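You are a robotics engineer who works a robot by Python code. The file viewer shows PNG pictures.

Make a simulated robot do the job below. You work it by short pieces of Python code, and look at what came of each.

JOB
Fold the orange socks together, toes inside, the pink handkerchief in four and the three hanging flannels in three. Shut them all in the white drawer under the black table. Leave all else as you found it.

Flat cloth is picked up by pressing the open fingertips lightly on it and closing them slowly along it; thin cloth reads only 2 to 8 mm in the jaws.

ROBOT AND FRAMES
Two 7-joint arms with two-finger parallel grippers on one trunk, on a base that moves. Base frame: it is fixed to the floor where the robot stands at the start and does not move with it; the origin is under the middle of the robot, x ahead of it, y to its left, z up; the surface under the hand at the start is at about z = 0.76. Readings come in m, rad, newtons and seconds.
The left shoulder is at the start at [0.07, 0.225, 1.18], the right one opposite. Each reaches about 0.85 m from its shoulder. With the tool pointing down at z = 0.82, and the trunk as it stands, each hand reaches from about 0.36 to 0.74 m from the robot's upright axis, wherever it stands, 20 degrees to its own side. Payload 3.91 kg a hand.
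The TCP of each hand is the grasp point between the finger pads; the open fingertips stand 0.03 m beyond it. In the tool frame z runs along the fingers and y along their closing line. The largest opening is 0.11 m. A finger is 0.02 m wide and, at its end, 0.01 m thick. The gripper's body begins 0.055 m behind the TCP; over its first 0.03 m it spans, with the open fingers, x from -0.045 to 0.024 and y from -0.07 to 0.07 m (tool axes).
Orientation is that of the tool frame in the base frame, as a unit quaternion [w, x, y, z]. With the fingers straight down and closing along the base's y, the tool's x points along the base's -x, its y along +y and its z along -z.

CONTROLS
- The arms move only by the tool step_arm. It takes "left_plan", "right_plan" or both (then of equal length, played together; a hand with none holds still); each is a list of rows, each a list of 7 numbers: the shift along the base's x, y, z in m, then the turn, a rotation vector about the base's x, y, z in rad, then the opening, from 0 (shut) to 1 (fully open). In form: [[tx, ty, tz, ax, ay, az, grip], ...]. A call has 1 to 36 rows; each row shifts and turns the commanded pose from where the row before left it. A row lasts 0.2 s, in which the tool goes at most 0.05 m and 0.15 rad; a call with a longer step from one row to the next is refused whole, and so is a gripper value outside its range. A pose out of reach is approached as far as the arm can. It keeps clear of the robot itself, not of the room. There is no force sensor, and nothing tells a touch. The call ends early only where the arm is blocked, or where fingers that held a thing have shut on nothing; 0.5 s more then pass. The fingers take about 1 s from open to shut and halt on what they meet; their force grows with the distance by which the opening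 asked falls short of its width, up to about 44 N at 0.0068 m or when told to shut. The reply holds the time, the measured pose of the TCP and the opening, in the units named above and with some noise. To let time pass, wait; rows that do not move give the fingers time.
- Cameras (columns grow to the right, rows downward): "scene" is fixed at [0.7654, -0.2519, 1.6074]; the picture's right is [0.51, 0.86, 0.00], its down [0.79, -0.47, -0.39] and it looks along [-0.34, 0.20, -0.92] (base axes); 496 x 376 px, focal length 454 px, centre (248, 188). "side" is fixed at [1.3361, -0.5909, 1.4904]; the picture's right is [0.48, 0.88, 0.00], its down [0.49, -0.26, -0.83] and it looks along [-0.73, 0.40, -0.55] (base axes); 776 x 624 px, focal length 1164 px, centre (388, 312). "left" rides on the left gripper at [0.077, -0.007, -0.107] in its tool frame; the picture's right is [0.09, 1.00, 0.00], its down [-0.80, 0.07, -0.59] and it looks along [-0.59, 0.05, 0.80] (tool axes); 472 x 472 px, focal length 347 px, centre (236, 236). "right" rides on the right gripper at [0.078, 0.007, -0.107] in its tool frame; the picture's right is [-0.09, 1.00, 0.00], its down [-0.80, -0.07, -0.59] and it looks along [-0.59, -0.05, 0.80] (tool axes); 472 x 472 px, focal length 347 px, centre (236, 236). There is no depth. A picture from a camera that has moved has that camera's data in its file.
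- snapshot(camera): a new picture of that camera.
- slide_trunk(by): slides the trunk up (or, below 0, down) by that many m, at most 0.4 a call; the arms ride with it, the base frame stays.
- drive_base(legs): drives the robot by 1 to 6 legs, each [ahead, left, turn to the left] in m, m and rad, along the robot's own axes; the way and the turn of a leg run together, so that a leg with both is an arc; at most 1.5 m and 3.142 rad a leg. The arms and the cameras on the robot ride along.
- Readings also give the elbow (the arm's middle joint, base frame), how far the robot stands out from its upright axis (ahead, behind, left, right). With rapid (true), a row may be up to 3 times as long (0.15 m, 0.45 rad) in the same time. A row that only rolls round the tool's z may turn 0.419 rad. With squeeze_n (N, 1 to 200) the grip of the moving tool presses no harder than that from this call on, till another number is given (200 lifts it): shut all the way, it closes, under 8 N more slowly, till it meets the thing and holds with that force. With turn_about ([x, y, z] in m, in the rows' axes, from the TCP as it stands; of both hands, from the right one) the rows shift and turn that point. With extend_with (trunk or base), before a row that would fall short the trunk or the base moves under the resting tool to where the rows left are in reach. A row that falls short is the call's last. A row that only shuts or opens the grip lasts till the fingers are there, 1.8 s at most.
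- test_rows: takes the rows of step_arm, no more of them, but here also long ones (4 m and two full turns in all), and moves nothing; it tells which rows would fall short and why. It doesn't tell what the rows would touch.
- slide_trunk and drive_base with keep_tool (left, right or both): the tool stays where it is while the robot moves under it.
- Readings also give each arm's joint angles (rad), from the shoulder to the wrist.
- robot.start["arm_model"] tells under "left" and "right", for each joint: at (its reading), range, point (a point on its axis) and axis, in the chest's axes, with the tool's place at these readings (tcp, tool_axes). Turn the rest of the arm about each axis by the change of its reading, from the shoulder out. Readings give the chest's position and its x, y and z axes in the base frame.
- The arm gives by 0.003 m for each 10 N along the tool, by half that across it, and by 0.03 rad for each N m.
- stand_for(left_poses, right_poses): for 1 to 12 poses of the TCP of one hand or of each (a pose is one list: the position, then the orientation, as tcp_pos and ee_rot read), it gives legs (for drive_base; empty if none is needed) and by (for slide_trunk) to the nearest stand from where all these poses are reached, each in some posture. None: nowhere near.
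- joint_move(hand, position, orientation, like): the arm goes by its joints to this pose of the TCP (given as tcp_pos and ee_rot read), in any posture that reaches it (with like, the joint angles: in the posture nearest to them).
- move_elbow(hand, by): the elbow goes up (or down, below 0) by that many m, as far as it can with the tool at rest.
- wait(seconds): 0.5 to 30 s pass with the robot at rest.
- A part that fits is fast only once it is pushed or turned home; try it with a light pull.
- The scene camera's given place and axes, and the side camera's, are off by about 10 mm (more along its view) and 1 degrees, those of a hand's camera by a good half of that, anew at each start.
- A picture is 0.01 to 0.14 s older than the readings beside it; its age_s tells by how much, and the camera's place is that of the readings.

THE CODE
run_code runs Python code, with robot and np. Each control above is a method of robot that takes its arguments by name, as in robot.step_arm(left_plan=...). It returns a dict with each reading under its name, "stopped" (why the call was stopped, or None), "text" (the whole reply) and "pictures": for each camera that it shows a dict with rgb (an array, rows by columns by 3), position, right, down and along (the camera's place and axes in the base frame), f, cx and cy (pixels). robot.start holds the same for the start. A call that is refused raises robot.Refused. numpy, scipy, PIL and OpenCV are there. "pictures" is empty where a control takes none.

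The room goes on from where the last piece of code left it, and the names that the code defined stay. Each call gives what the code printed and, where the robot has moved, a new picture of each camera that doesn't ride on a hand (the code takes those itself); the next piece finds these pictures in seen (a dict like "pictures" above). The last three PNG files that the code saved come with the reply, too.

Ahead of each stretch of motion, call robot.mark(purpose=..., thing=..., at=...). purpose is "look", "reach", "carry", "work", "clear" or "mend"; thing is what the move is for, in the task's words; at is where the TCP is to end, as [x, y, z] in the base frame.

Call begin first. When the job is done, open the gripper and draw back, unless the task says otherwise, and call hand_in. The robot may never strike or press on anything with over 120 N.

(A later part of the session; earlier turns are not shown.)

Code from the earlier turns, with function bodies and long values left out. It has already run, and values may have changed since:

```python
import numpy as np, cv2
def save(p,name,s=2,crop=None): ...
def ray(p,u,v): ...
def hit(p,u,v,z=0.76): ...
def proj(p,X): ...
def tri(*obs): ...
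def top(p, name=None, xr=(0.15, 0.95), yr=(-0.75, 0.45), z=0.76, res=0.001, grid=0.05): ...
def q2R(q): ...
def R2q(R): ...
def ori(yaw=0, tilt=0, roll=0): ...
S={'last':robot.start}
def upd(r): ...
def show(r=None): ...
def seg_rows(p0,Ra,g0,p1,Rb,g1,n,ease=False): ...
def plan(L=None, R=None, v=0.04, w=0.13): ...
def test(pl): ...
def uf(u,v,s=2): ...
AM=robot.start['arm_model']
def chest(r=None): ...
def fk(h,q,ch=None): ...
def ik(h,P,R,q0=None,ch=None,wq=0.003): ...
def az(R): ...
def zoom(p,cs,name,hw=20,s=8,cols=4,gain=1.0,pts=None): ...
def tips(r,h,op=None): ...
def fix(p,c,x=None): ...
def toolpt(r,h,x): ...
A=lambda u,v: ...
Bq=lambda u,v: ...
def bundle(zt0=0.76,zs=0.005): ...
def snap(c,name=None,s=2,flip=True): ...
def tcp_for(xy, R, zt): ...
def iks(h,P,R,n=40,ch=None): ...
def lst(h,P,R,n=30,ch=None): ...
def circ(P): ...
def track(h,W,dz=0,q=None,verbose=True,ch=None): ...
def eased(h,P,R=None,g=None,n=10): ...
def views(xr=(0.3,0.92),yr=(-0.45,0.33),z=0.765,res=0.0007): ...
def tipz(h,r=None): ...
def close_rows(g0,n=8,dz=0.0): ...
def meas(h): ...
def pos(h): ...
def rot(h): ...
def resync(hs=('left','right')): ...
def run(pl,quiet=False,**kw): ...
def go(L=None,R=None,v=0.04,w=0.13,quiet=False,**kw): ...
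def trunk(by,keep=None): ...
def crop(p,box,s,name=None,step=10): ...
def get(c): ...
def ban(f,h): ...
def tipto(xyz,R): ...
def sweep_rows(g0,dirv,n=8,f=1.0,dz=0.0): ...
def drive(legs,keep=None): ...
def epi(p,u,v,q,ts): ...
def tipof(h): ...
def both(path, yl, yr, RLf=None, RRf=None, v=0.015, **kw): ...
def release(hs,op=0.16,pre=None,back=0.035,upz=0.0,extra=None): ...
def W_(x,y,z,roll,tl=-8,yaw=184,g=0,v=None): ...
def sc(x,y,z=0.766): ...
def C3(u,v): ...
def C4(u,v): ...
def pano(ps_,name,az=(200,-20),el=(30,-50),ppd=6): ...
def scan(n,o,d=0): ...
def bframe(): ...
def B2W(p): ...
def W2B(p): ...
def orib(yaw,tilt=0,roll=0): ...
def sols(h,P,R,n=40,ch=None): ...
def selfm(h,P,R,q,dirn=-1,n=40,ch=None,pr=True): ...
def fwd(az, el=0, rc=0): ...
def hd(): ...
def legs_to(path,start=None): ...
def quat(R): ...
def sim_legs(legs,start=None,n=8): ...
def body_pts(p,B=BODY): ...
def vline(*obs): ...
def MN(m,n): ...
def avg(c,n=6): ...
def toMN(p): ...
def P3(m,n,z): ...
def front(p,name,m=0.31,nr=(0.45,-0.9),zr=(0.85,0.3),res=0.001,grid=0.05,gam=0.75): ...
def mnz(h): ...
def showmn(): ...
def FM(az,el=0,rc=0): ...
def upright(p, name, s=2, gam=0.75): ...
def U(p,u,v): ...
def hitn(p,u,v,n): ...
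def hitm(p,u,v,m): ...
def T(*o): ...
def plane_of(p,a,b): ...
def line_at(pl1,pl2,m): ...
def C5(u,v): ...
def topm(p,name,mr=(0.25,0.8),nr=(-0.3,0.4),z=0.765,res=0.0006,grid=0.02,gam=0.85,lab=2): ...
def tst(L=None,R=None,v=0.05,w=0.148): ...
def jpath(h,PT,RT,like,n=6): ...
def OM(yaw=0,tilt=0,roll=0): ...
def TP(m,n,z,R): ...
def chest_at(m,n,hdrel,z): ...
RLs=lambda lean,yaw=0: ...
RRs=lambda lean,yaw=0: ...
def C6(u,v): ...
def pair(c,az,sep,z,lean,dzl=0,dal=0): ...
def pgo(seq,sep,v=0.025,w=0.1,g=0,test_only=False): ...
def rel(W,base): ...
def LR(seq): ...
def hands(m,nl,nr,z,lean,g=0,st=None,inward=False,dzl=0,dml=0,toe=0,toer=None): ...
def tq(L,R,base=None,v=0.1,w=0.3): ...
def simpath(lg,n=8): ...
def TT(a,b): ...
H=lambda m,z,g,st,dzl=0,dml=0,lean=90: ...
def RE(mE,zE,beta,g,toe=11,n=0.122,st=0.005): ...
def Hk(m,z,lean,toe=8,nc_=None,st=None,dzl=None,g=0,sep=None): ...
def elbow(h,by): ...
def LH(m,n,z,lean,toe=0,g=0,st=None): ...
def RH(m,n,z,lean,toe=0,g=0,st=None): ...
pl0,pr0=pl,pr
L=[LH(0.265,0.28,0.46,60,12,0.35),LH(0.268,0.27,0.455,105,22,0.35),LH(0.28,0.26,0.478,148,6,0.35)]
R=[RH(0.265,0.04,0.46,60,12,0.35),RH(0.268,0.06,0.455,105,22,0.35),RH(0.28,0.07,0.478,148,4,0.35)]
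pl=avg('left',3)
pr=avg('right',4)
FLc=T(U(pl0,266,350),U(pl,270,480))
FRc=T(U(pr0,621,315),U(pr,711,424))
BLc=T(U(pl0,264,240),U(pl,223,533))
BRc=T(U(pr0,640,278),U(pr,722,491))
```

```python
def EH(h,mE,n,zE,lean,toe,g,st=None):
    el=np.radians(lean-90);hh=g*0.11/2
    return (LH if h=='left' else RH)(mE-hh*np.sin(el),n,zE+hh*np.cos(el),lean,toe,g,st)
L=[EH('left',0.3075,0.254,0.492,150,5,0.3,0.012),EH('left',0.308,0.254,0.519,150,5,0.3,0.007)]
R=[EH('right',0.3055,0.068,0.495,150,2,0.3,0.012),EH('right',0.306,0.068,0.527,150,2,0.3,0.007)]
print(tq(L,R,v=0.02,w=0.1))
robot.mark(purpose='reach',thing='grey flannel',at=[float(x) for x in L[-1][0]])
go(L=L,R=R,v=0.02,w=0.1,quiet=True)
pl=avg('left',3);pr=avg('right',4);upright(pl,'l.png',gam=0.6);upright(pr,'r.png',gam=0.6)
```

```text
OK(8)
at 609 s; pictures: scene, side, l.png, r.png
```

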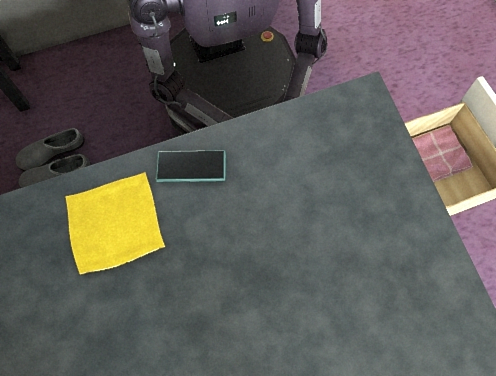

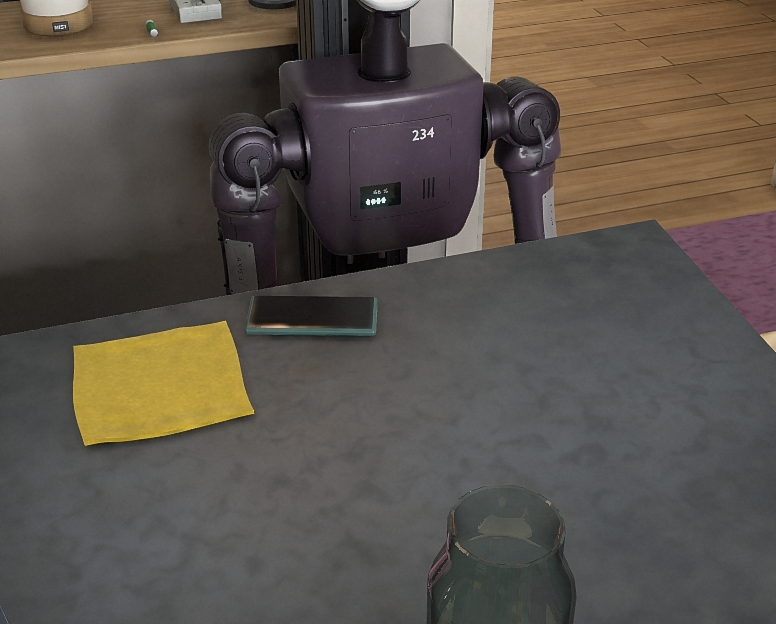

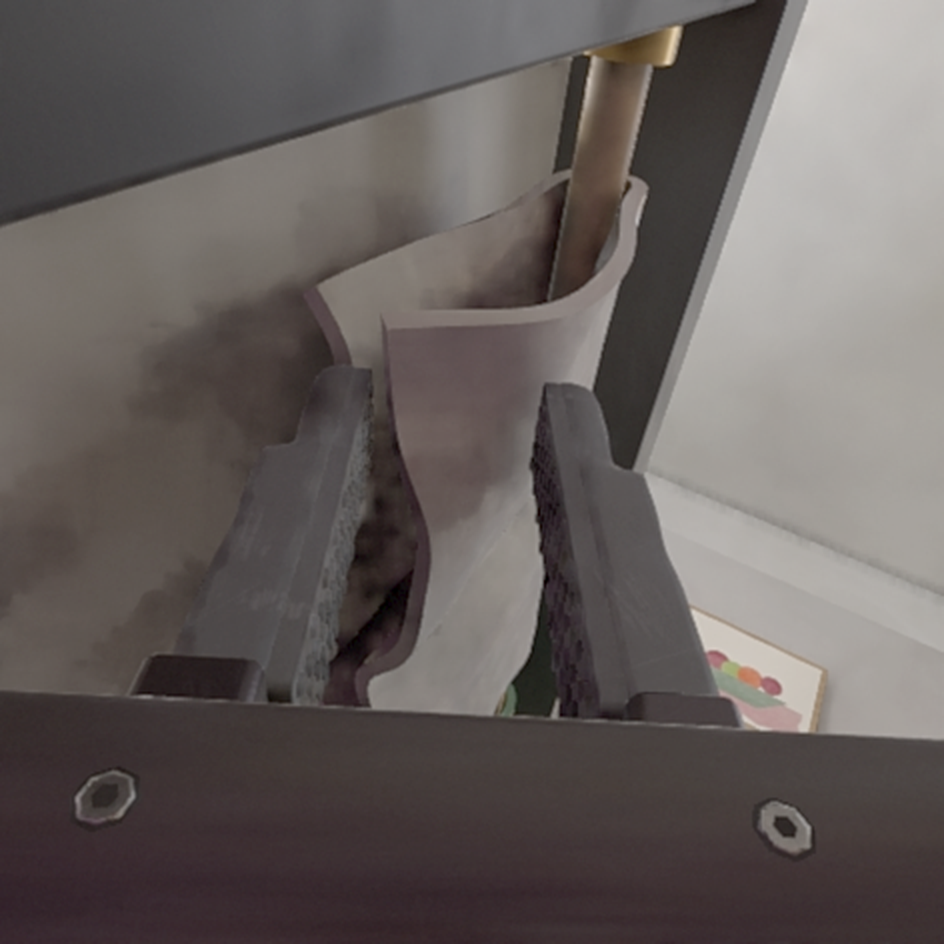

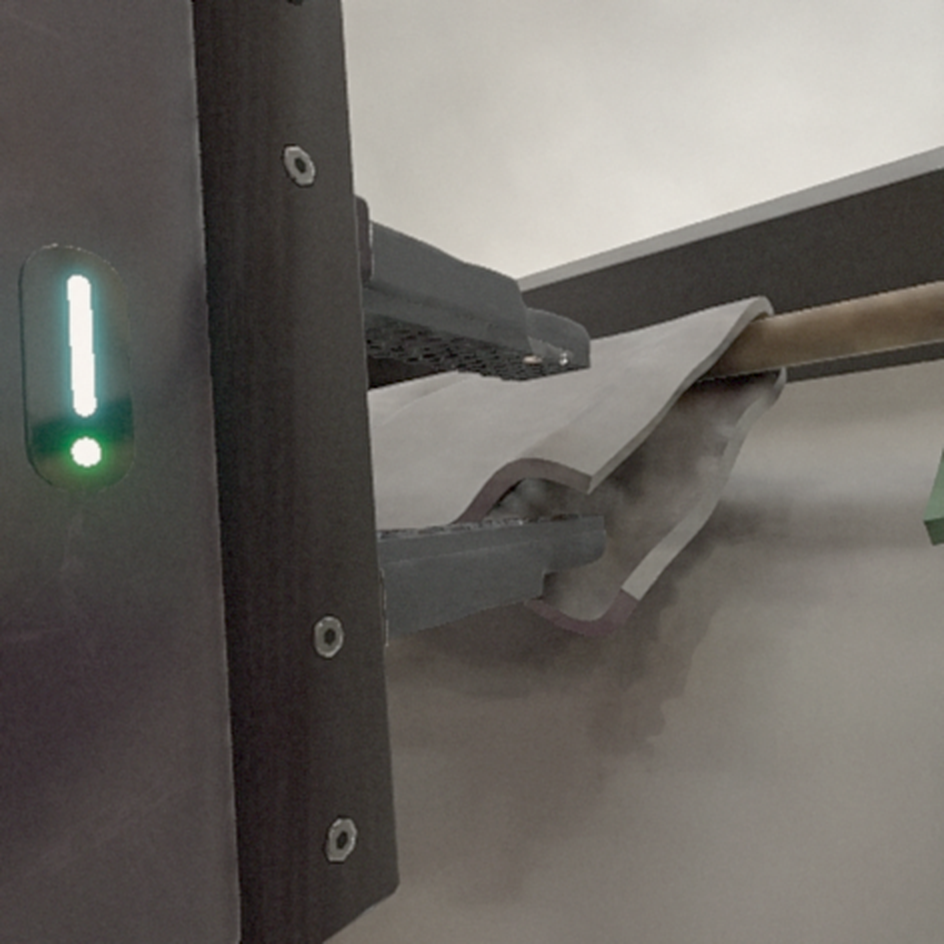

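```python
L=[LH(0.298,0.254,0.523,150,5,0.14,0.002),LH(0.301,0.254,0.520,150,5,0.0,0.0015)]+[LH(0.301,0.254,0.520,150,5,0.0)]*2
R=[RH(0.296,0.068,0.531,150,2,0.14,0.002),RH(0.299,0.068,0.528,150,2,0.0,0.0015)]+[RH(0.299,0.068,0.528,150,2,0.0)]*2
L2=[LH(0.275,0.256,0.517,130,8,0,0.015),LH(0.252,0.257,0.505,100,14,0,0.015)]
R2=[RH(0.275,0.066,0.52,130,6,0,0.015),RH(0.252,0.065,0.505,100,12,0,0.015)]
print(tq(L+L2,R+R2,v=0.02,w=0.1))
robot.mark(purpose='reach',thing='grey flannel',at=[float(x) for x in L[-1][0]])
go(L=L,R=R,v=0.02,w=0.1)
pl=avg('left',3);pr=avg('right',4);upright(pl,'l.png',gam=0.6);upright(pr,'r.png',gam=0.6)
```

```text
OK(19)
left lag mm [ 0.7 -0.5 -0.8] tipz 0.5126
right lag mm [ 1.4  0.8 -1. ] tipz 0.5208
left [0.3252 0.2054 0.4933] yaw/tilt/roll [-102.    -4.1  150. ] open 0.0034 J [ 0.16  0.1  -0.72  1.22  1.17  1.11 -0.98] elb [-0.023, 0.407, 0.428]
right [0.2926 0.02   0.501 ] yaw/tilt/roll [  81.4   -1.9 -150. ] open 0.0034 J [ 0.17  0.05 -0.74  1.22  1.19  1.09 -1.  ] elb [-0.1, -0.056, 0.428]
base [-0.1967, 0.1917, -0.171] chest z 0.7212 t 611.4 stopped None
at 612 s; pictures: scene, side, l.png, r.png
```

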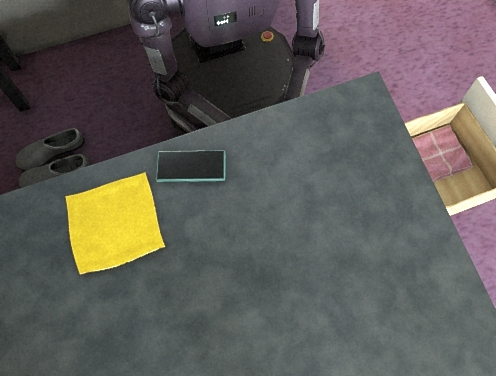

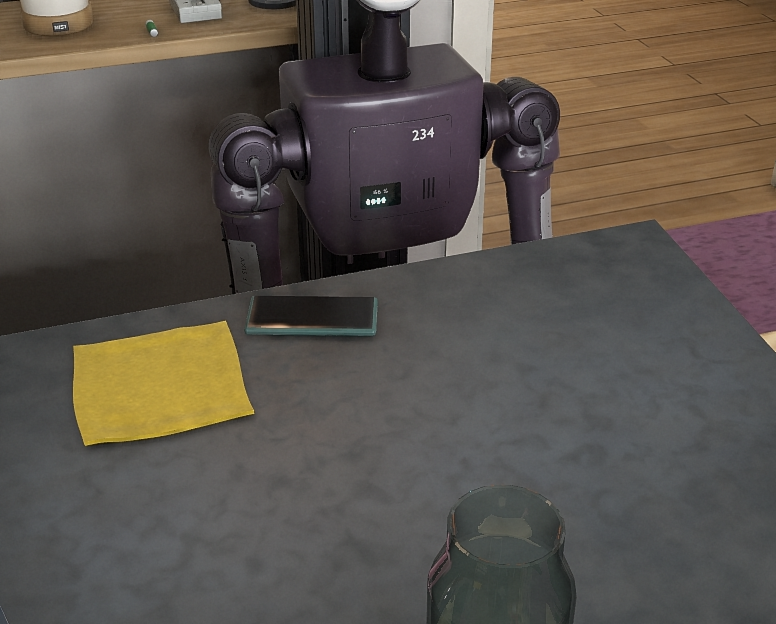

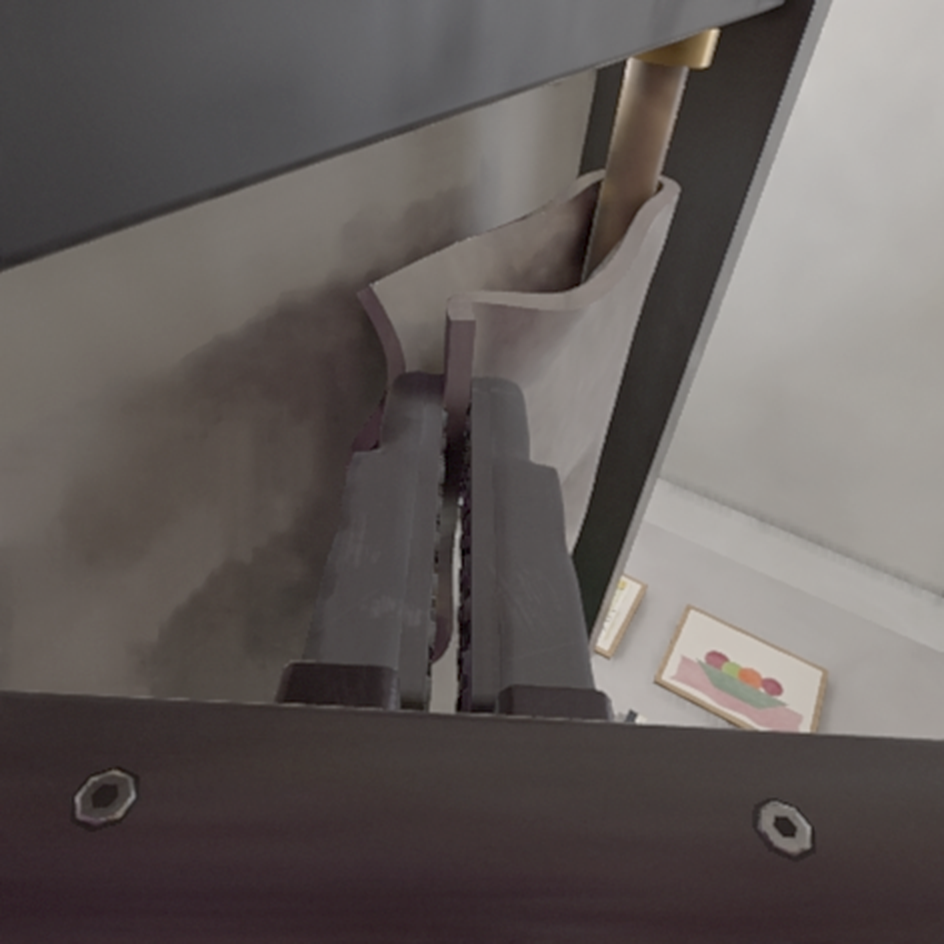

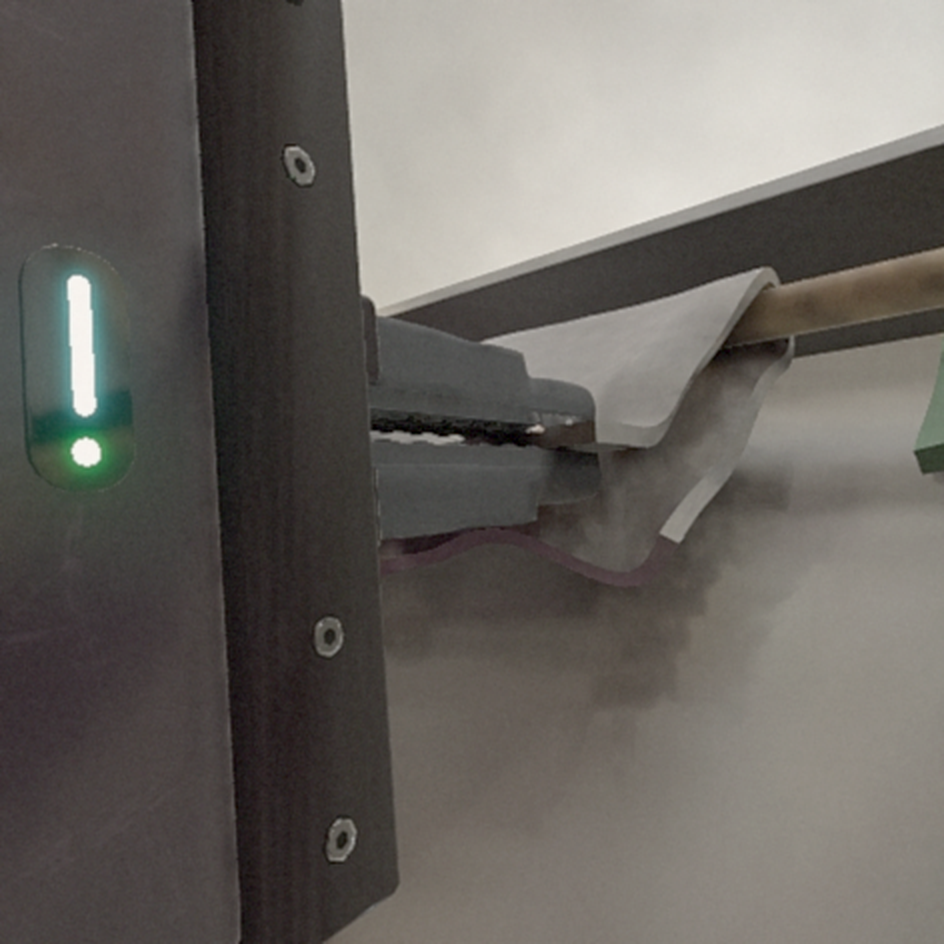

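```python
for mm_,z_ in ((0.23,0.50),(0.24,0.51)):
    L2=[LH(0.275,0.256,0.517,130,8,0,0.015),LH(mm_,0.258,z_,100,12,0,0.015)]
    R2=[RH(0.275,0.066,0.52,130,6,0,0.015),RH(mm_,0.064,z_,100,10,0,0.015)]
    t=tq(L2,R2,v=0.02,w=0.1);print(mm_,t)
    if t.startswith('OK'): break
robot.mark(purpose='carry',thing='grey flannel',at=[float(x) for x in P3(0.24,0.26,0.88)])
go(L=L2,R=R2,v=0.02,w=0.1,quiet=True);showmn()
trunk(0.38);showmn()
pl=avg('left',2);pr=avg('right',3);upright(pl,'l.png',gam=0.6);upright(pr,'r.png',gam=0.6)
```

```text
0.23 OK(10)
base mn [-0.226  0.157] hd rel -0.3 L [0.201 0.264 0.494] elb [-0.18   0.573  0.492] R [0.202 0.06  0.494] elb [-0.181 -0.242  0.477]
left [0.2421 0.2272 0.873 ] yaw/tilt/roll [-111.3   -2.    99.7] open 0.0034 J [-0.15  0.76 -1.01  2.23  0.96  0.02 -1.4 ] elb [-0.079, 0.596, 0.872]
right [0.2095 0.026  0.8729] yaw/tilt/roll [ 90.4  -1.8 -99.9] open 0.0034 J [-0.14  0.67 -1.03  2.21  0.98  0.02 -1.47] elb [-0.216, -0.21, 0.856]
base [-0.1967, 0.1917, -0.171] chest z 1.1002 t 619.5 stopped None
base mn [-0.226  0.157] hd rel -0.3 L [0.201 0.264 0.873] elb [-0.176  0.575  0.872] R [0.202 0.06  0.873] elb [-0.178 -0.243  0.856]
at 622 s; pictures: scene, side, l.png, r.png
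```

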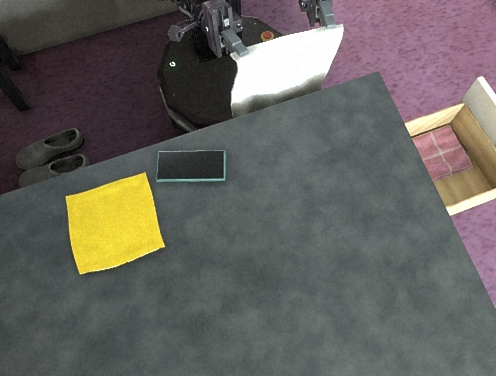

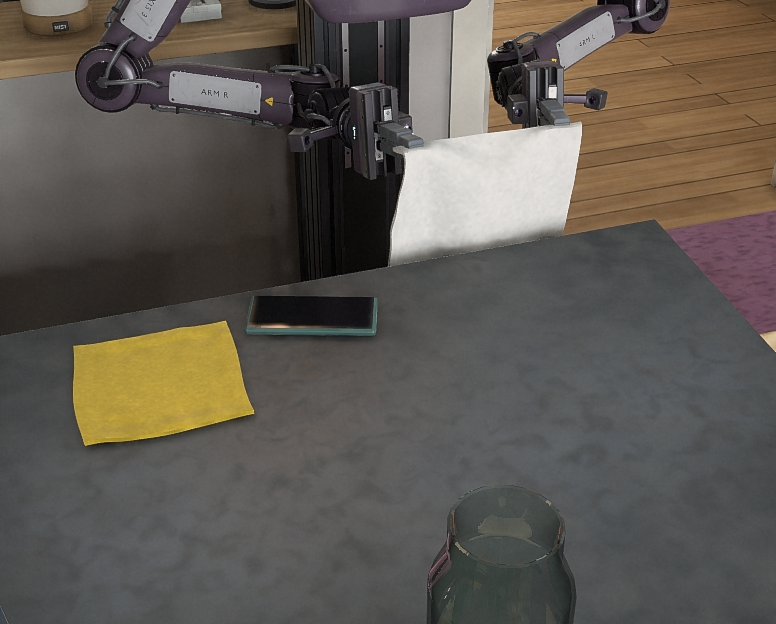

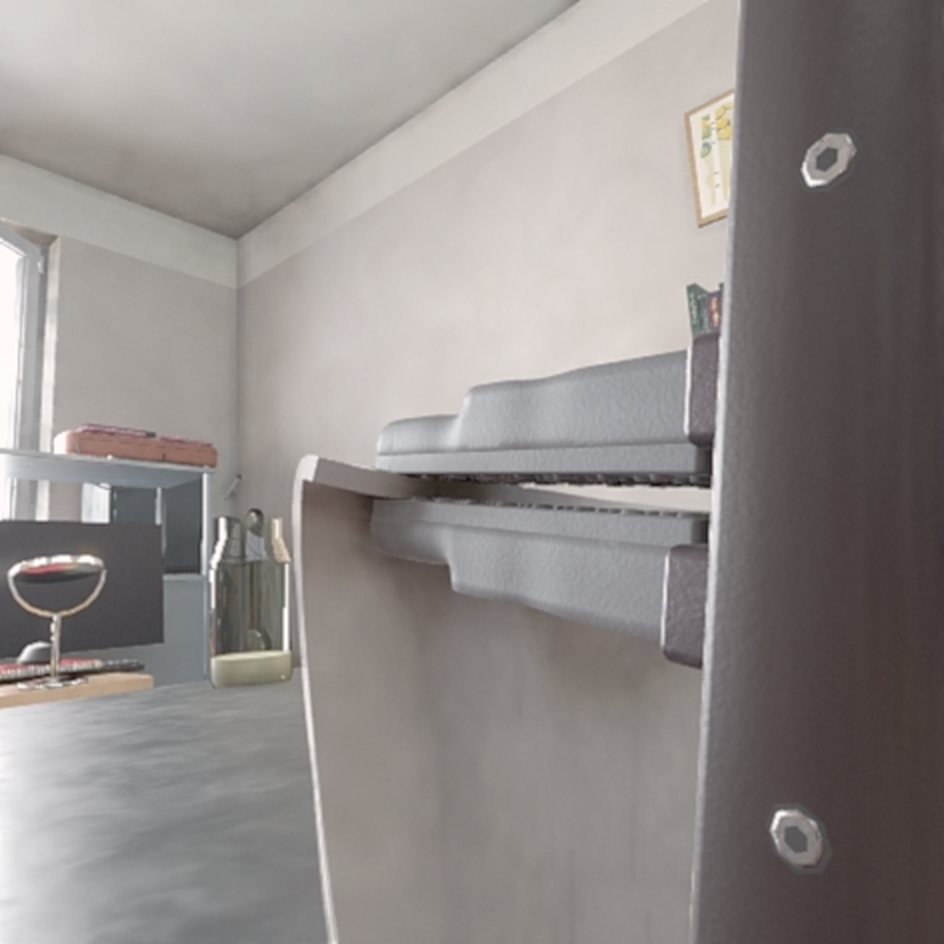

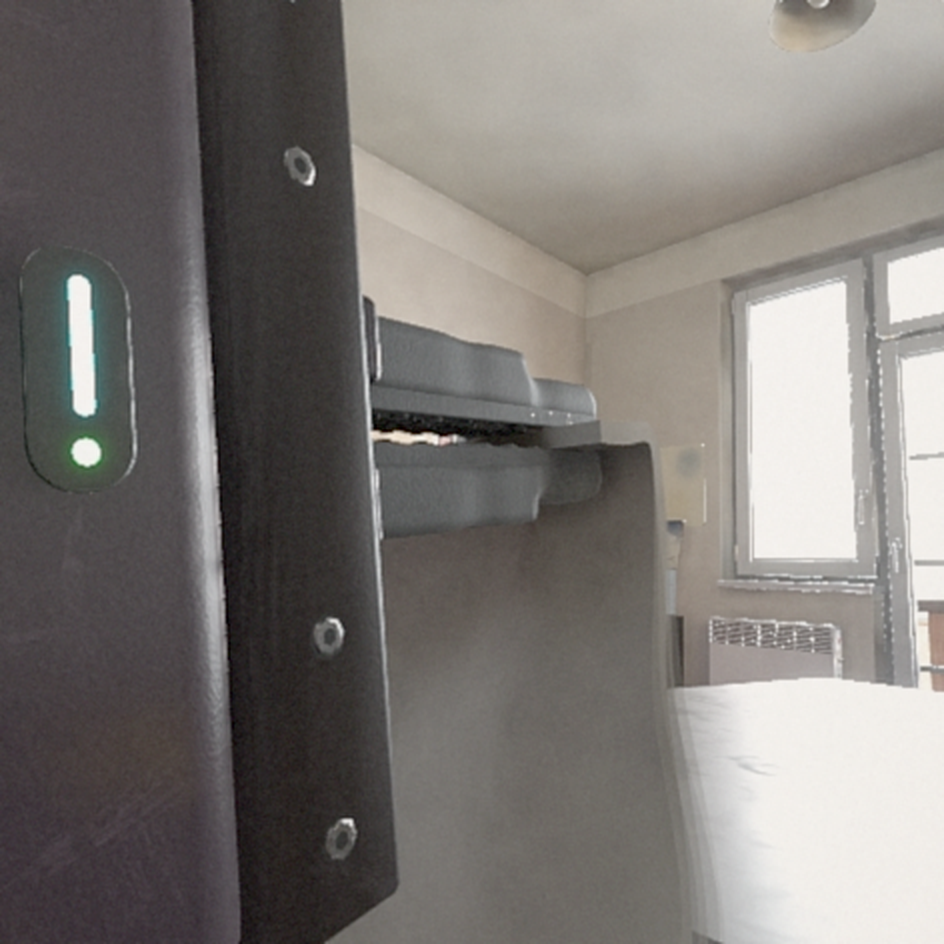

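```python
L=[LH(0.245,0.258,0.865,45,8)];R=[RH(0.245,0.064,0.865,45,4)]
print(tq(L,R,v=0.03,w=0.12))
robot.mark(purpose='carry',thing='grey flannel',at=[float(x) for x in L[-1][0]])
go(L=L,R=R,v=0.03,w=0.12,quiet=True);showmn()
elbow('left',0.27);elbow('right',0.28)
pl=avg('left',1);pr=avg('right',1);upright(pl,'l.png',gam=0.6);upright(pr,'r.png',gam=0.6)
```

```text
n=9 right: row 5, 9 (row 5: the arm would meet the robot's body short by 0.003 m and 0.105 rad
NOT RUN: right hand would fall short: row 5, 9 (row 5: the arm would meet the robot's body; short by 0.003 m and 0.105 rad; another posture of the arm reaches the last pose; with extend_with the robot looks for a place from which the rows are in reach)
Traceback (most recent call last):
  File "code228", line 4, in <module>
    go(L=L,R=R,v=0.03,w=0.12,quiet=True);showmn()
    ~~^^^^^^^^^^^^^^^^^^^^^^^^^^^^^^^^^^
  File "code29", line 24, in go
    if 'every row' not in r['text']: print('NOT RUN:',r['text']);raise RuntimeError('short')
                                                                 ^^^^^^^^^^^^^^^^^^^^^^^^^^^
RuntimeError: short
at 624 s; pictures: scene, side
```

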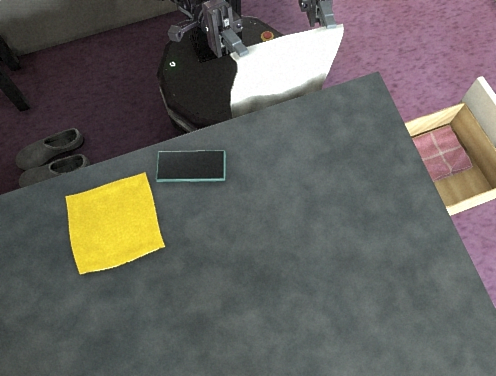

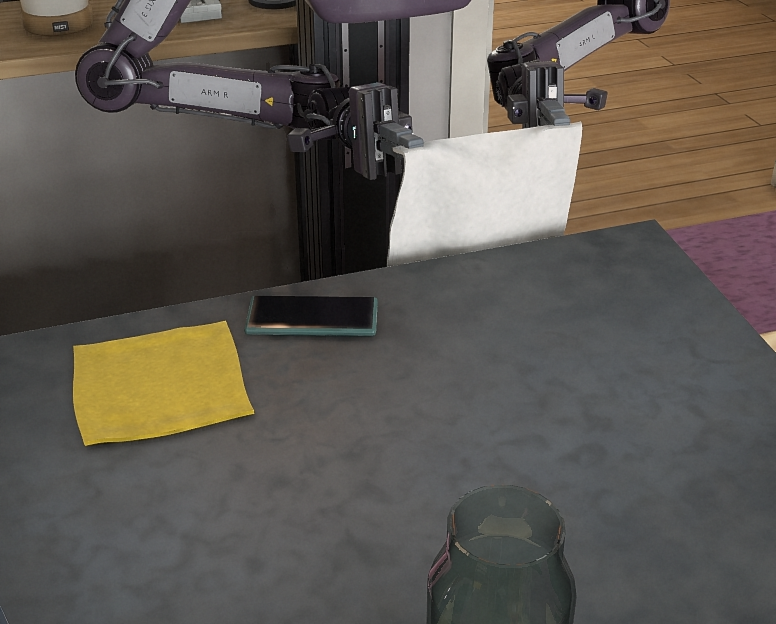

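```python
for h in ('left','right'):
    q=np.array(S['last'][h+'_joint angles']);print(h,q.round(2));o=selfm(h,pos(h),rot(h),q,dirn=1)
for m_,z_,l_,t_ in ((0.25,0.865,45,12),(0.255,0.86,55,12),(0.255,0.85,45,10),(0.26,0.87,60,14)):
    print(m_,z_,l_,t_,tq([LH(m_,0.258,z_,l_,t_)],[RH(m_,0.064,z_,l_,t_)],v=0.03,w=0.12))
```

```text
left [-0.15  0.76 -1.01  2.23  0.96  0.02 -1.4 ]
    [-0.08  0.77 -1.08  2.22  1.01 -0.   -1.39] [0.06 0.42 0.87]
    [ 0.27  0.85 -1.48  2.19  1.27 -0.1  -1.32] [0.13 0.44 0.89]
    [ 0.48  0.84 -1.72  2.17  1.41 -0.17 -1.28] [0.17 0.44 0.91]
right [-0.14  0.67 -1.03  2.21  0.98  0.02 -1.47]
    [-0.07  0.7  -1.1   2.19  1.03 -0.   -1.44] [ 0.06 -0.4   0.86]
    [ 0.27  0.77 -1.48  2.16  1.3  -0.11 -1.36] [ 0.13 -0.42  0.88]
    [ 0.41  0.78 -1.64  2.15  1.4  -0.16 -1.34] [ 0.16 -0.42  0.89]
0.25 0.865 45 12 OK(9)
0.255 0.86 55 12 OK(7)
0.255 0.85 45 10 OK(9)
0.26 0.87 60 14 OK(6)
at 624 s; pictures: scene, side
```

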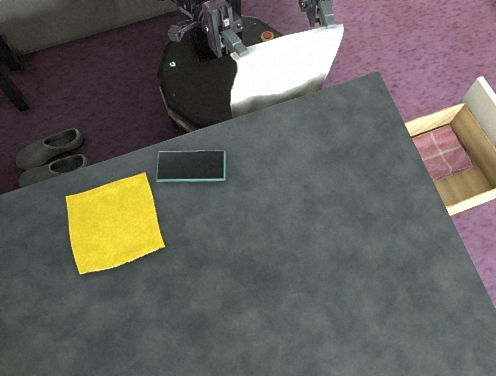

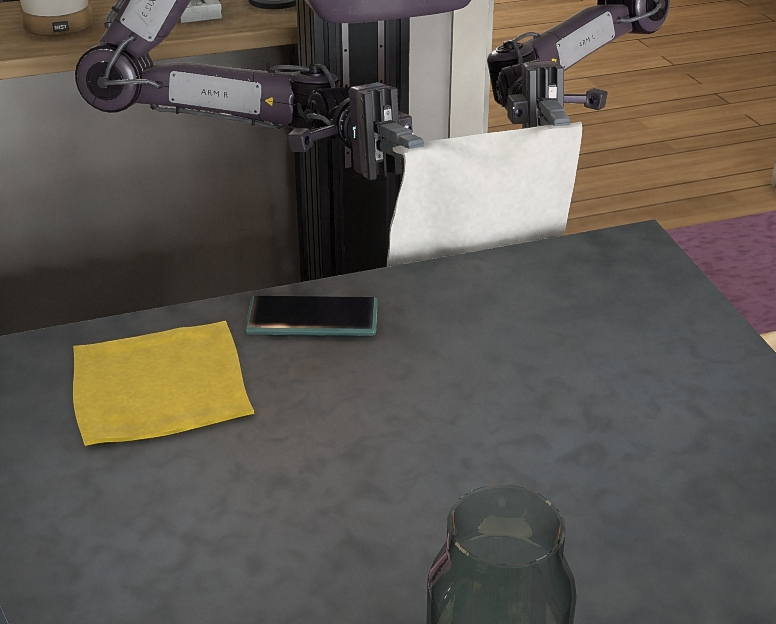

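```python
L=[LH(0.253,0.257,0.86,48,11)];R=[RH(0.253,0.065,0.86,48,11)]
robot.mark(purpose='carry',thing='grey flannel',at=[float(x) for x in L[-1][0]])
go(L=L,R=R,v=0.03,w=0.12,quiet=True);showmn()
elbow('left',0.27);elbow('right',0.28)
pl=avg('left',1);pr=avg('right',1);upright(pl,'l.png',gam=0.6);upright(pr,'r.png',gam=0.6)
```

```text
base mn [-0.226  0.157] hd rel -0.3 L [0.231 0.263 0.88 ] elb [-0.177  0.435  0.806] R [0.231 0.059 0.881] elb [-0.159 -0.144  0.809]
left None [ 0.12  0.25 -0.74  2.37  1.37 -1.4  -2.24] [-0.104  0.442  0.81 ] tcp err [ 0.3 -0.4 -0.1]
right None [ 0.08  0.32 -0.73  2.38  1.02 -1.4  -1.87] [-0.114 -0.152  0.814] tcp err [ 0.6 -0.3  1.6]
at 631 s; pictures: scene, side, l.png, r.png
```

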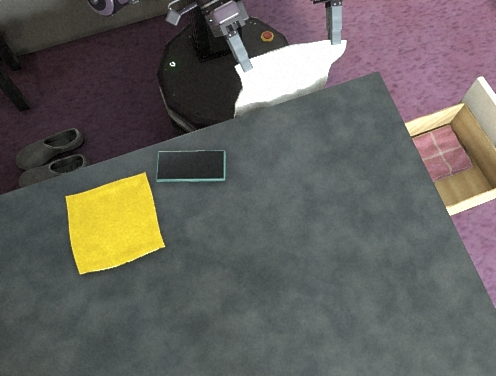

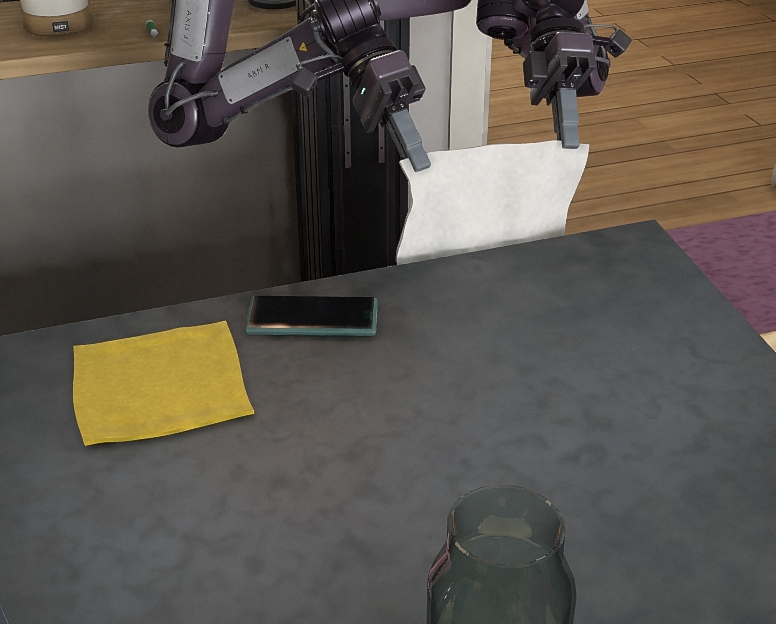

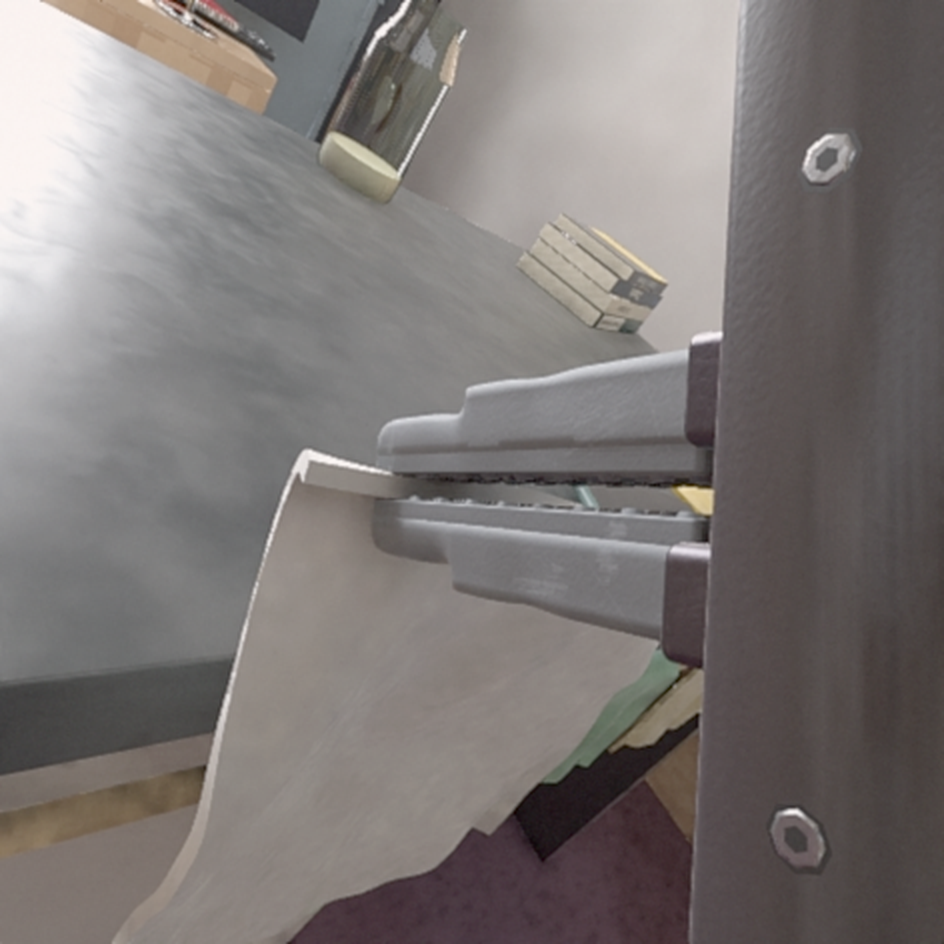

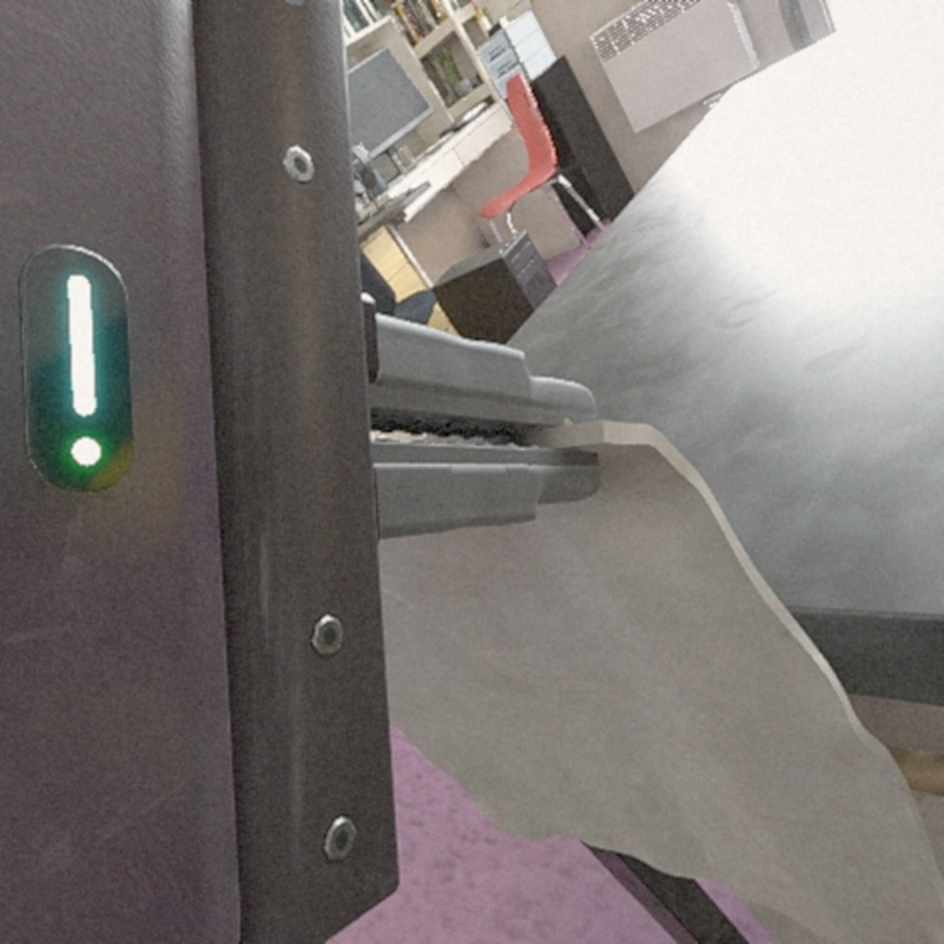

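```python
def manifold(h,P,R,q,ch=None,n=60):
    rg=np.array(AM[h]['range']);res=[]
    def F(q):
        p,r,_=fk(h,q,ch);return np.r_[p-P,0.3*(r*R.inv()).as_rotvec()]
    for sg in (1,-1):
        qq=np.array(q,float);prev=None;out=[]
        for k in range(n):
            J=np.array([(F(qq+1e-5*np.eye(7)[i])-F(qq))/1e-5 for i in range(7)]).T;v=np.linalg.svd(J)[2][-1]
            if prev is None: v=v*np.sign(v[6])*sg
            elif v@prev<0: v=-v
            prev=v;qn=qq+0.12*v
            for _ in range(3): qn=qn-np.linalg.pinv(J)@F(qn)
            if np.minimum(qn-rg[:,0],rg[:,1]-qn).min()<0.02: break
            qq=qn;out.append(qq)
        res.append(out)
    return res[1][::-1]+[np.array(q)]+res[0],len(res[1])
def pm(h,W,step=4):
    q=track(h,[(w[0],w[1]) for w in W],verbose=False) if W else np.array(S['last'][h+'_joint angles'])
    P,R_=(W[-1][0],W[-1][1]) if W else (pos(h),rot(h))
    Q,i0=manifold(h,P,R_,q)
    for i in sorted(set(list(range(0,len(Q),step))+[i0])): print('  *' if i==i0 else '   ',Q[i].round(2),toMN(fk(h,Q[i])[2][3]))
pm('left',None);print();pm('right',None)
print('further ahead, lower');pm('left',[LH(0.30,0.257,0.82,48,11)])
```

```text
* [ 0.11  0.25 -0.74  2.37  1.36 -1.39 -2.25] [-0.106  0.443  0.81 ]
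    [ 0.02  0.24 -0.64  2.38  0.99 -1.39 -1.97] [-0.133  0.442  0.807]
    [-0.06  0.24 -0.54  2.4   0.63 -1.38 -1.69] [-0.155  0.443  0.806]
    [-0.12  0.22 -0.43  2.41  0.26 -1.37 -1.41] [-0.17   0.44   0.806]
    [-0.14  0.19 -0.31  2.41 -0.12 -1.37 -1.13] [-0.176  0.432  0.805]
    [-0.12  0.14 -0.21  2.41 -0.49 -1.38 -0.85] [-0.171  0.42   0.803]
    [-0.07  0.09 -0.13  2.39 -0.86 -1.38 -0.57] [-0.157  0.406  0.801]
    [-0.    0.03 -0.06  2.36 -1.23 -1.4  -0.29] [-0.135  0.389  0.8  ]

    [ 0.16  0.26 -0.78  2.34  1.37 -1.41 -2.2 ] [-0.096 -0.131  0.813]
  * [ 0.08  0.32 -0.73  2.38  1.02 -1.4  -1.87] [-0.116 -0.15   0.815]
    [-0.03  0.28 -0.59  2.39  0.64 -1.38 -1.64] [-0.146 -0.139  0.809]
    [-0.08  0.26 -0.47  2.4   0.27 -1.38 -1.36] [-0.161 -0.137  0.809]
    [-0.1   0.23 -0.36  2.4  -0.1  -1.38 -1.08] [-0.167 -0.129  0.807]
    [-0.09  0.19 -0.26  2.4  -0.48 -1.38 -0.8 ] [-0.163 -0.118  0.805]
    [-0.05  0.13 -0.18  2.38 -0.85 -1.39 -0.52] [-0.149 -0.105  0.803]
    [ 0.02  0.08 -0.11  2.35 -1.21 -1.4  -0.23] [-0.129 -0.088  0.802]
further ahead, lower
    [-0.14 -0.35 -0.3   2.19  0.73 -1.18 -2.36] [-0.173  0.274  0.821]
  * [-0.13 -0.16 -0.33  2.2   0.5  -1.22 -1.99] [-0.174  0.329  0.805]
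    [-0.12 -0.01 -0.31  2.21  0.23 -1.24 -1.62] [-0.171  0.372  0.8  ]
    [-0.09  0.11 -0.28  2.22 -0.06 -1.25 -1.26] [-0.162  0.408  0.801]
    [-0.04  0.22 -0.27  2.21 -0.35 -1.24 -0.9 ] [-0.146  0.443  0.806]
    [ 0.05  0.36 -0.29  2.2  -0.61 -1.21 -0.53] [-0.121  0.482  0.819]
    [ 0.19  0.53 -0.39  2.19 -0.79 -1.15 -0.17] [-0.087  0.527  0.846]
    [ 0.39  0.72 -0.6   2.18 -0.86 -1.08  0.15] [-0.05   0.571  0.891]
    [ 0.65  0.86 -0.88  2.18 -0.85 -1.    0.38] [-0.018  0.599  0.943]
    [ 0.95  0.94 -1.2   2.18 -0.81 -0.94  0.56] [0.007 0.612 0.994]
    [ 1.26  0.95 -1.53  2.19 -0.76 -0.89  0.7 ] [0.028 0.615 1.042]
    [ 1.56  0.91 -1.86  2.19 -0.69 -0.84  0.84] [0.046 0.607 1.093]
    [ 1.85  0.8  -2.17  2.2  -0.6  -0.78  1.  ] [0.062 0.585 1.15 ]
    [ 2.09  0.6  -2.45  2.21 -0.48 -0.73  1.19] [0.074 0.541 1.214]
at 631 s; pictures: none, as the robot has not moved
```

```python
for W in ([LH(0.262,0.257,0.82,62,14)],[LH(0.262,0.257,0.80,70,16)]):
    print('--');pm('left',W,5)
print(tq([LH(0.262,0.257,0.80,70,16)],[RH(0.262,0.065,0.80,70,16)],v=0.02,w=0.06))
```

```text
--
    [-0.52 -0.34 -0.15  2.34 -0.13 -0.82 -1.82] [-0.277  0.28   0.846]
    [-0.42  0.1  -0.29  2.34  0.05 -0.81 -1.49] [-0.258  0.407  0.819]
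  * [-0.26  0.51 -0.48  2.34  0.23 -0.83 -1.18] [-0.205  0.521  0.838]
    [ 0.    0.83 -0.77  2.33  0.37 -0.87 -0.9 ] [-0.139  0.595  0.888]
    [ 0.36  1.01 -1.14  2.33  0.46 -0.9  -0.68] [-0.084  0.627  0.94 ]
    [ 0.76  1.08 -1.55  2.33  0.51 -0.93 -0.51] [-0.044  0.637  0.984]
    [ 1.16  1.06 -1.96  2.33  0.55 -0.96 -0.35] [-0.008  0.635  1.028]
    [ 1.54  0.96 -2.36  2.33  0.58 -1.   -0.14] [0.03  0.619 1.08 ]
--
    [-0.57 -0.31 -0.05  2.26 -0.33 -0.54 -1.72] [-0.292  0.291  0.849]
    [-0.51  0.11 -0.23  2.26 -0.03 -0.51 -1.48] [-0.282  0.411  0.83 ]
    [-0.36  0.5  -0.46  2.26  0.26 -0.53 -1.26] [-0.233  0.518  0.843]
  * [-0.17  0.75 -0.71  2.25  0.46 -0.56 -1.1 ] [-0.178  0.576  0.872]
    [-0.11  0.8  -0.78  2.25  0.51 -0.57 -1.06] [-0.165  0.587  0.88 ]
    [ 0.23  0.96 -1.18  2.24  0.69 -0.63 -0.91] [-0.104  0.617  0.92 ]
    [ 0.61  1.01 -1.6   2.23  0.83 -0.69 -0.8 ] [-0.054  0.626  0.956]
    [ 0.99  0.98 -2.02  2.22  0.97 -0.75 -0.68] [-0.007  0.621  0.993]
    [ 1.34  0.84 -2.42  2.2   1.12 -0.84 -0.55] [0.046 0.597 1.038]
OK(7)
at 631 s; pictures: scene, side
```

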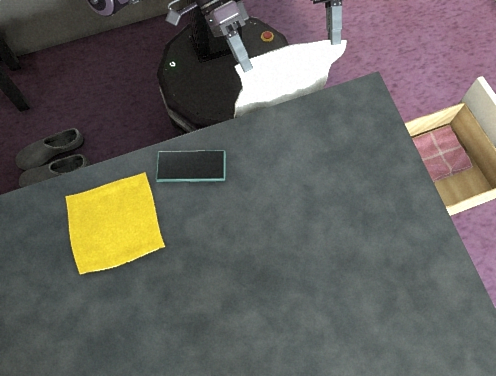

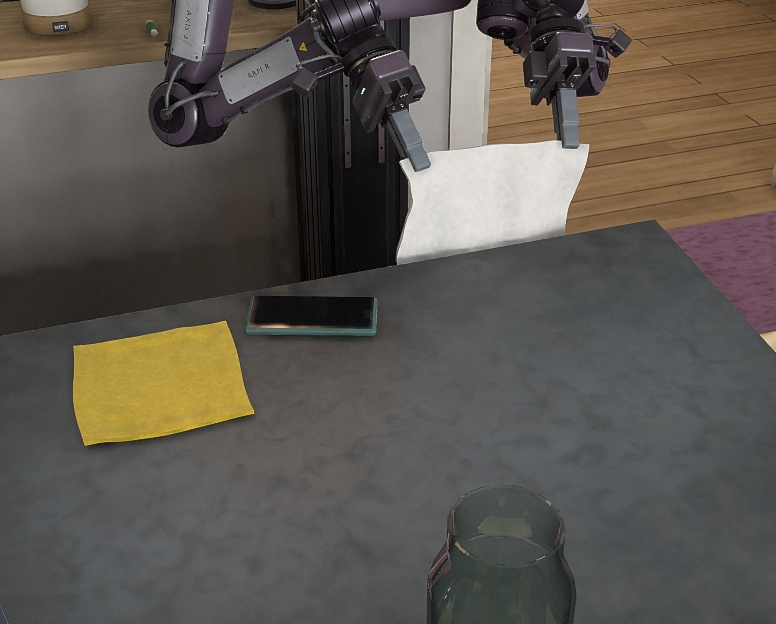

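```python
L=[LH(0.258,0.257,0.815,65,14)];R=[RH(0.258,0.065,0.815,65,14)]
robot.mark(purpose='carry',thing='grey flannel',at=[float(x) for x in L[-1][0]])
go(L=L,R=R,v=0.02,w=0.07);showmn()
def updir(h):
    q=np.array(S['last'][h+'_joint angles']);Q,i0=manifold(h,meas(h)[0],meas(h)[1],q,n=3);z=[fk(h,x)[2][3][2] for x in Q];return round((z[min(i0+2,len(z)-1)]-z[max(i0-2,0)])*1000,1)
print(updir('left'),updir('right'))
```

```text
left lag mm [ 0.6 -0.   0.4] tipz 0.8038
right lag mm [-0.8 -0.   1.7] tipz 0.8051
left [0.2727 0.2224 0.8277] yaw/tilt/roll [-112.2    5.7   65.8] open 0.0034 J [-0.49  0.06 -0.26  2.34  0.04 -0.7  -1.56] elb [-0.209, 0.434, 0.827]
right [0.2372 0.0187 0.829 ] yaw/tilt/roll [ 93.4   5.8 -65.6] open 0.0034 J [-0.46  0.13 -0.35  2.33  0.14 -0.7  -1.55] elb [-0.282, -0.055, 0.825]
base [-0.1967, 0.1917, -0.171] chest z 1.1005 t 633.9 stopped None
base mn [-0.226  0.157] hd rel -0.3 L [0.232 0.264 0.828] elb [-0.278  0.394  0.827] R [0.231 0.058 0.829] elb [-0.269 -0.101  0.825]
-7.8 -2.6
at 634 s; pictures: scene, side
```

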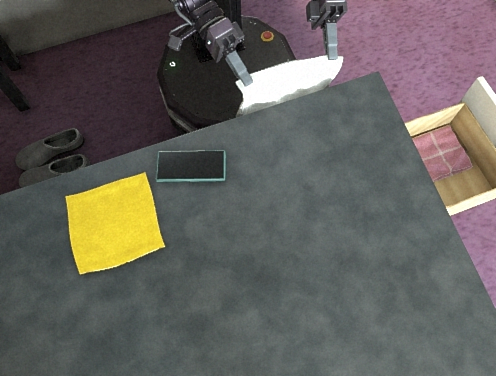

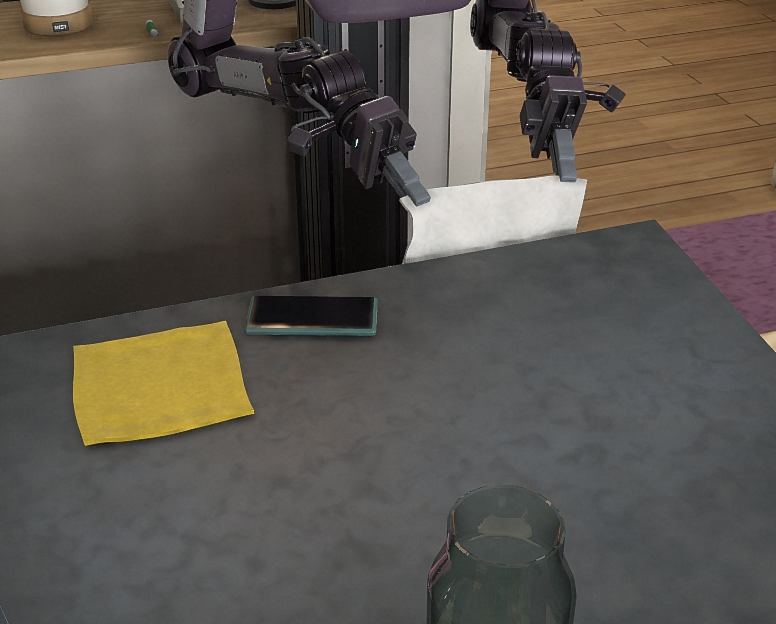

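```python
QQ={}
for h in ('left','right'):
    q=np.array(S['last'][h+'_joint angles']);P,R_,_=fk(h,q);Q,i0=manifold(h,P,R_,q);QQ[h]=(Q,i0)
    for k in (4,6,10,16,24,len(Q)-1-i0):
        q1=Q[i0+k];dev=[fk(h,q+(q1-q)*t)[0]-P for t in np.linspace(0,1,11)];i=np.argmax(np.linalg.norm(dev,axis=1))
        print(h,k,q1.round(2),'elbow',toMN(fk(h,q1)[2][3]),'dev mm',(toMN(dev[i])*1000).round(0))
```

```text
left 4 [-0.38  0.39 -0.42  2.34  0.23 -0.71 -1.34] elbow [-0.242  0.488  0.833] dev mm [ 1. -3.  2.]
left 6 [-0.3   0.54 -0.52  2.33  0.33 -0.73 -1.24] elbow [-0.216  0.528  0.844] dev mm [ 1. -8.  5.]
left 10 [-0.09  0.79 -0.76  2.33  0.49 -0.76 -1.05] elbow [-0.16   0.586  0.879] dev mm [  3. -27.  15.]
left 16 [ 0.34  1.   -1.22  2.32  0.66 -0.82 -0.84] elbow [-0.09   0.624  0.934] dev mm [ -2. -79.  41.]
left 24 [ 0.97  1.04 -1.89  2.31  0.81 -0.9  -0.62] elbow [-0.02   0.63   0.999] dev mm [ -31. -159.   79.]
left 32 [ 1.56  0.84 -2.53  2.3   0.95 -1.   -0.34] elbow [0.054 0.597 1.081] dev mm [ -89. -240.  114.]
right 4 [-0.32  0.45 -0.52  2.33  0.33 -0.73 -1.34] elbow [-0.226 -0.188  0.834] dev mm [1. 4. 2.]
right 6 [-0.22  0.59 -0.62  2.33  0.42 -0.75 -1.24] elbow [-0.198 -0.224  0.848] dev mm [1. 9. 5.]
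right 10 [ 0.01  0.81 -0.88  2.32  0.56 -0.79 -1.06] elbow [-0.141 -0.274  0.883] dev mm [ 1. 30. 16.]
right 16 [ 0.46  0.97 -1.35  2.31  0.72 -0.86 -0.85] elbow [-0.072 -0.305  0.938] dev mm [-7. 81. 40.]
right 24 [ 1.08  0.97 -2.01  2.31  0.86 -0.94 -0.61] elbow [ 1.000e-03 -3.060e-01  1.008e+00] dev mm [-38. 157.  74.]
right 30 [ 1.52  0.81 -2.48  2.3   0.96 -1.03 -0.36] elbow [ 0.057 -0.277  1.076] dev mm [-80. 217.  98.]
at 634 s; pictures: none, as the robot has not moved
```

```python
def quat(R_):
    x,y,z,w=R_.as_quat();return [float(w),float(x),float(y),float(z)]
def jm(h,q1):
    r=upd(robot.joint_move(hand=h,position=[float(x) for x in pos(h)],orientation=quat(rot(h)),like=[float(x) for x in q1]))
    print(h,r['stopped'],np.round(r[h+'_joint angles'],2),'open',r[h+'_opening'],'t',r['clock'],'err',np.round((meas(h)[0]-pos(h))*1000,1),'updir',updir(h))
robot.mark(purpose='mend',thing='grey flannel',at=[float(x) for x in pos('left')])
Q,i0=QQ['left'];jm('left',Q[i0+5])
if updir('left')>3:
    Q,i0=QQ['right'];jm('right',Q[i0+4])
    robot.mark(purpose='carry',thing='grey flannel',at=[float(x) for x in pos('left')])
    elbow('left',0.2)
    if updir('right')>3: elbow('right',0.2)
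```

```text
left None [-0.34  0.48 -0.48  2.34  0.3  -0.71 -1.28] open 0.0034 t 636.1 err [ 0.  -0.5 -0.1] updir 24.1
right None [-0.3   0.46 -0.53  2.32  0.35 -0.73 -1.33] open 0.0034 t 637.8 err [ 0.   0.5 -0.1] updir 22.6
left None [ 1.16  1.   -2.11  2.31  0.87 -0.92 -0.56] [0.006 0.623 1.022] tcp err [ 0.3 -0.1  0.3]
right None [ 1.29  0.91 -2.24  2.3   0.94 -0.97 -0.52] [ 0.03  -0.297  1.035] tcp err [ 1.  -0.2  0.5]
at 645 s; pictures: scene, side
```

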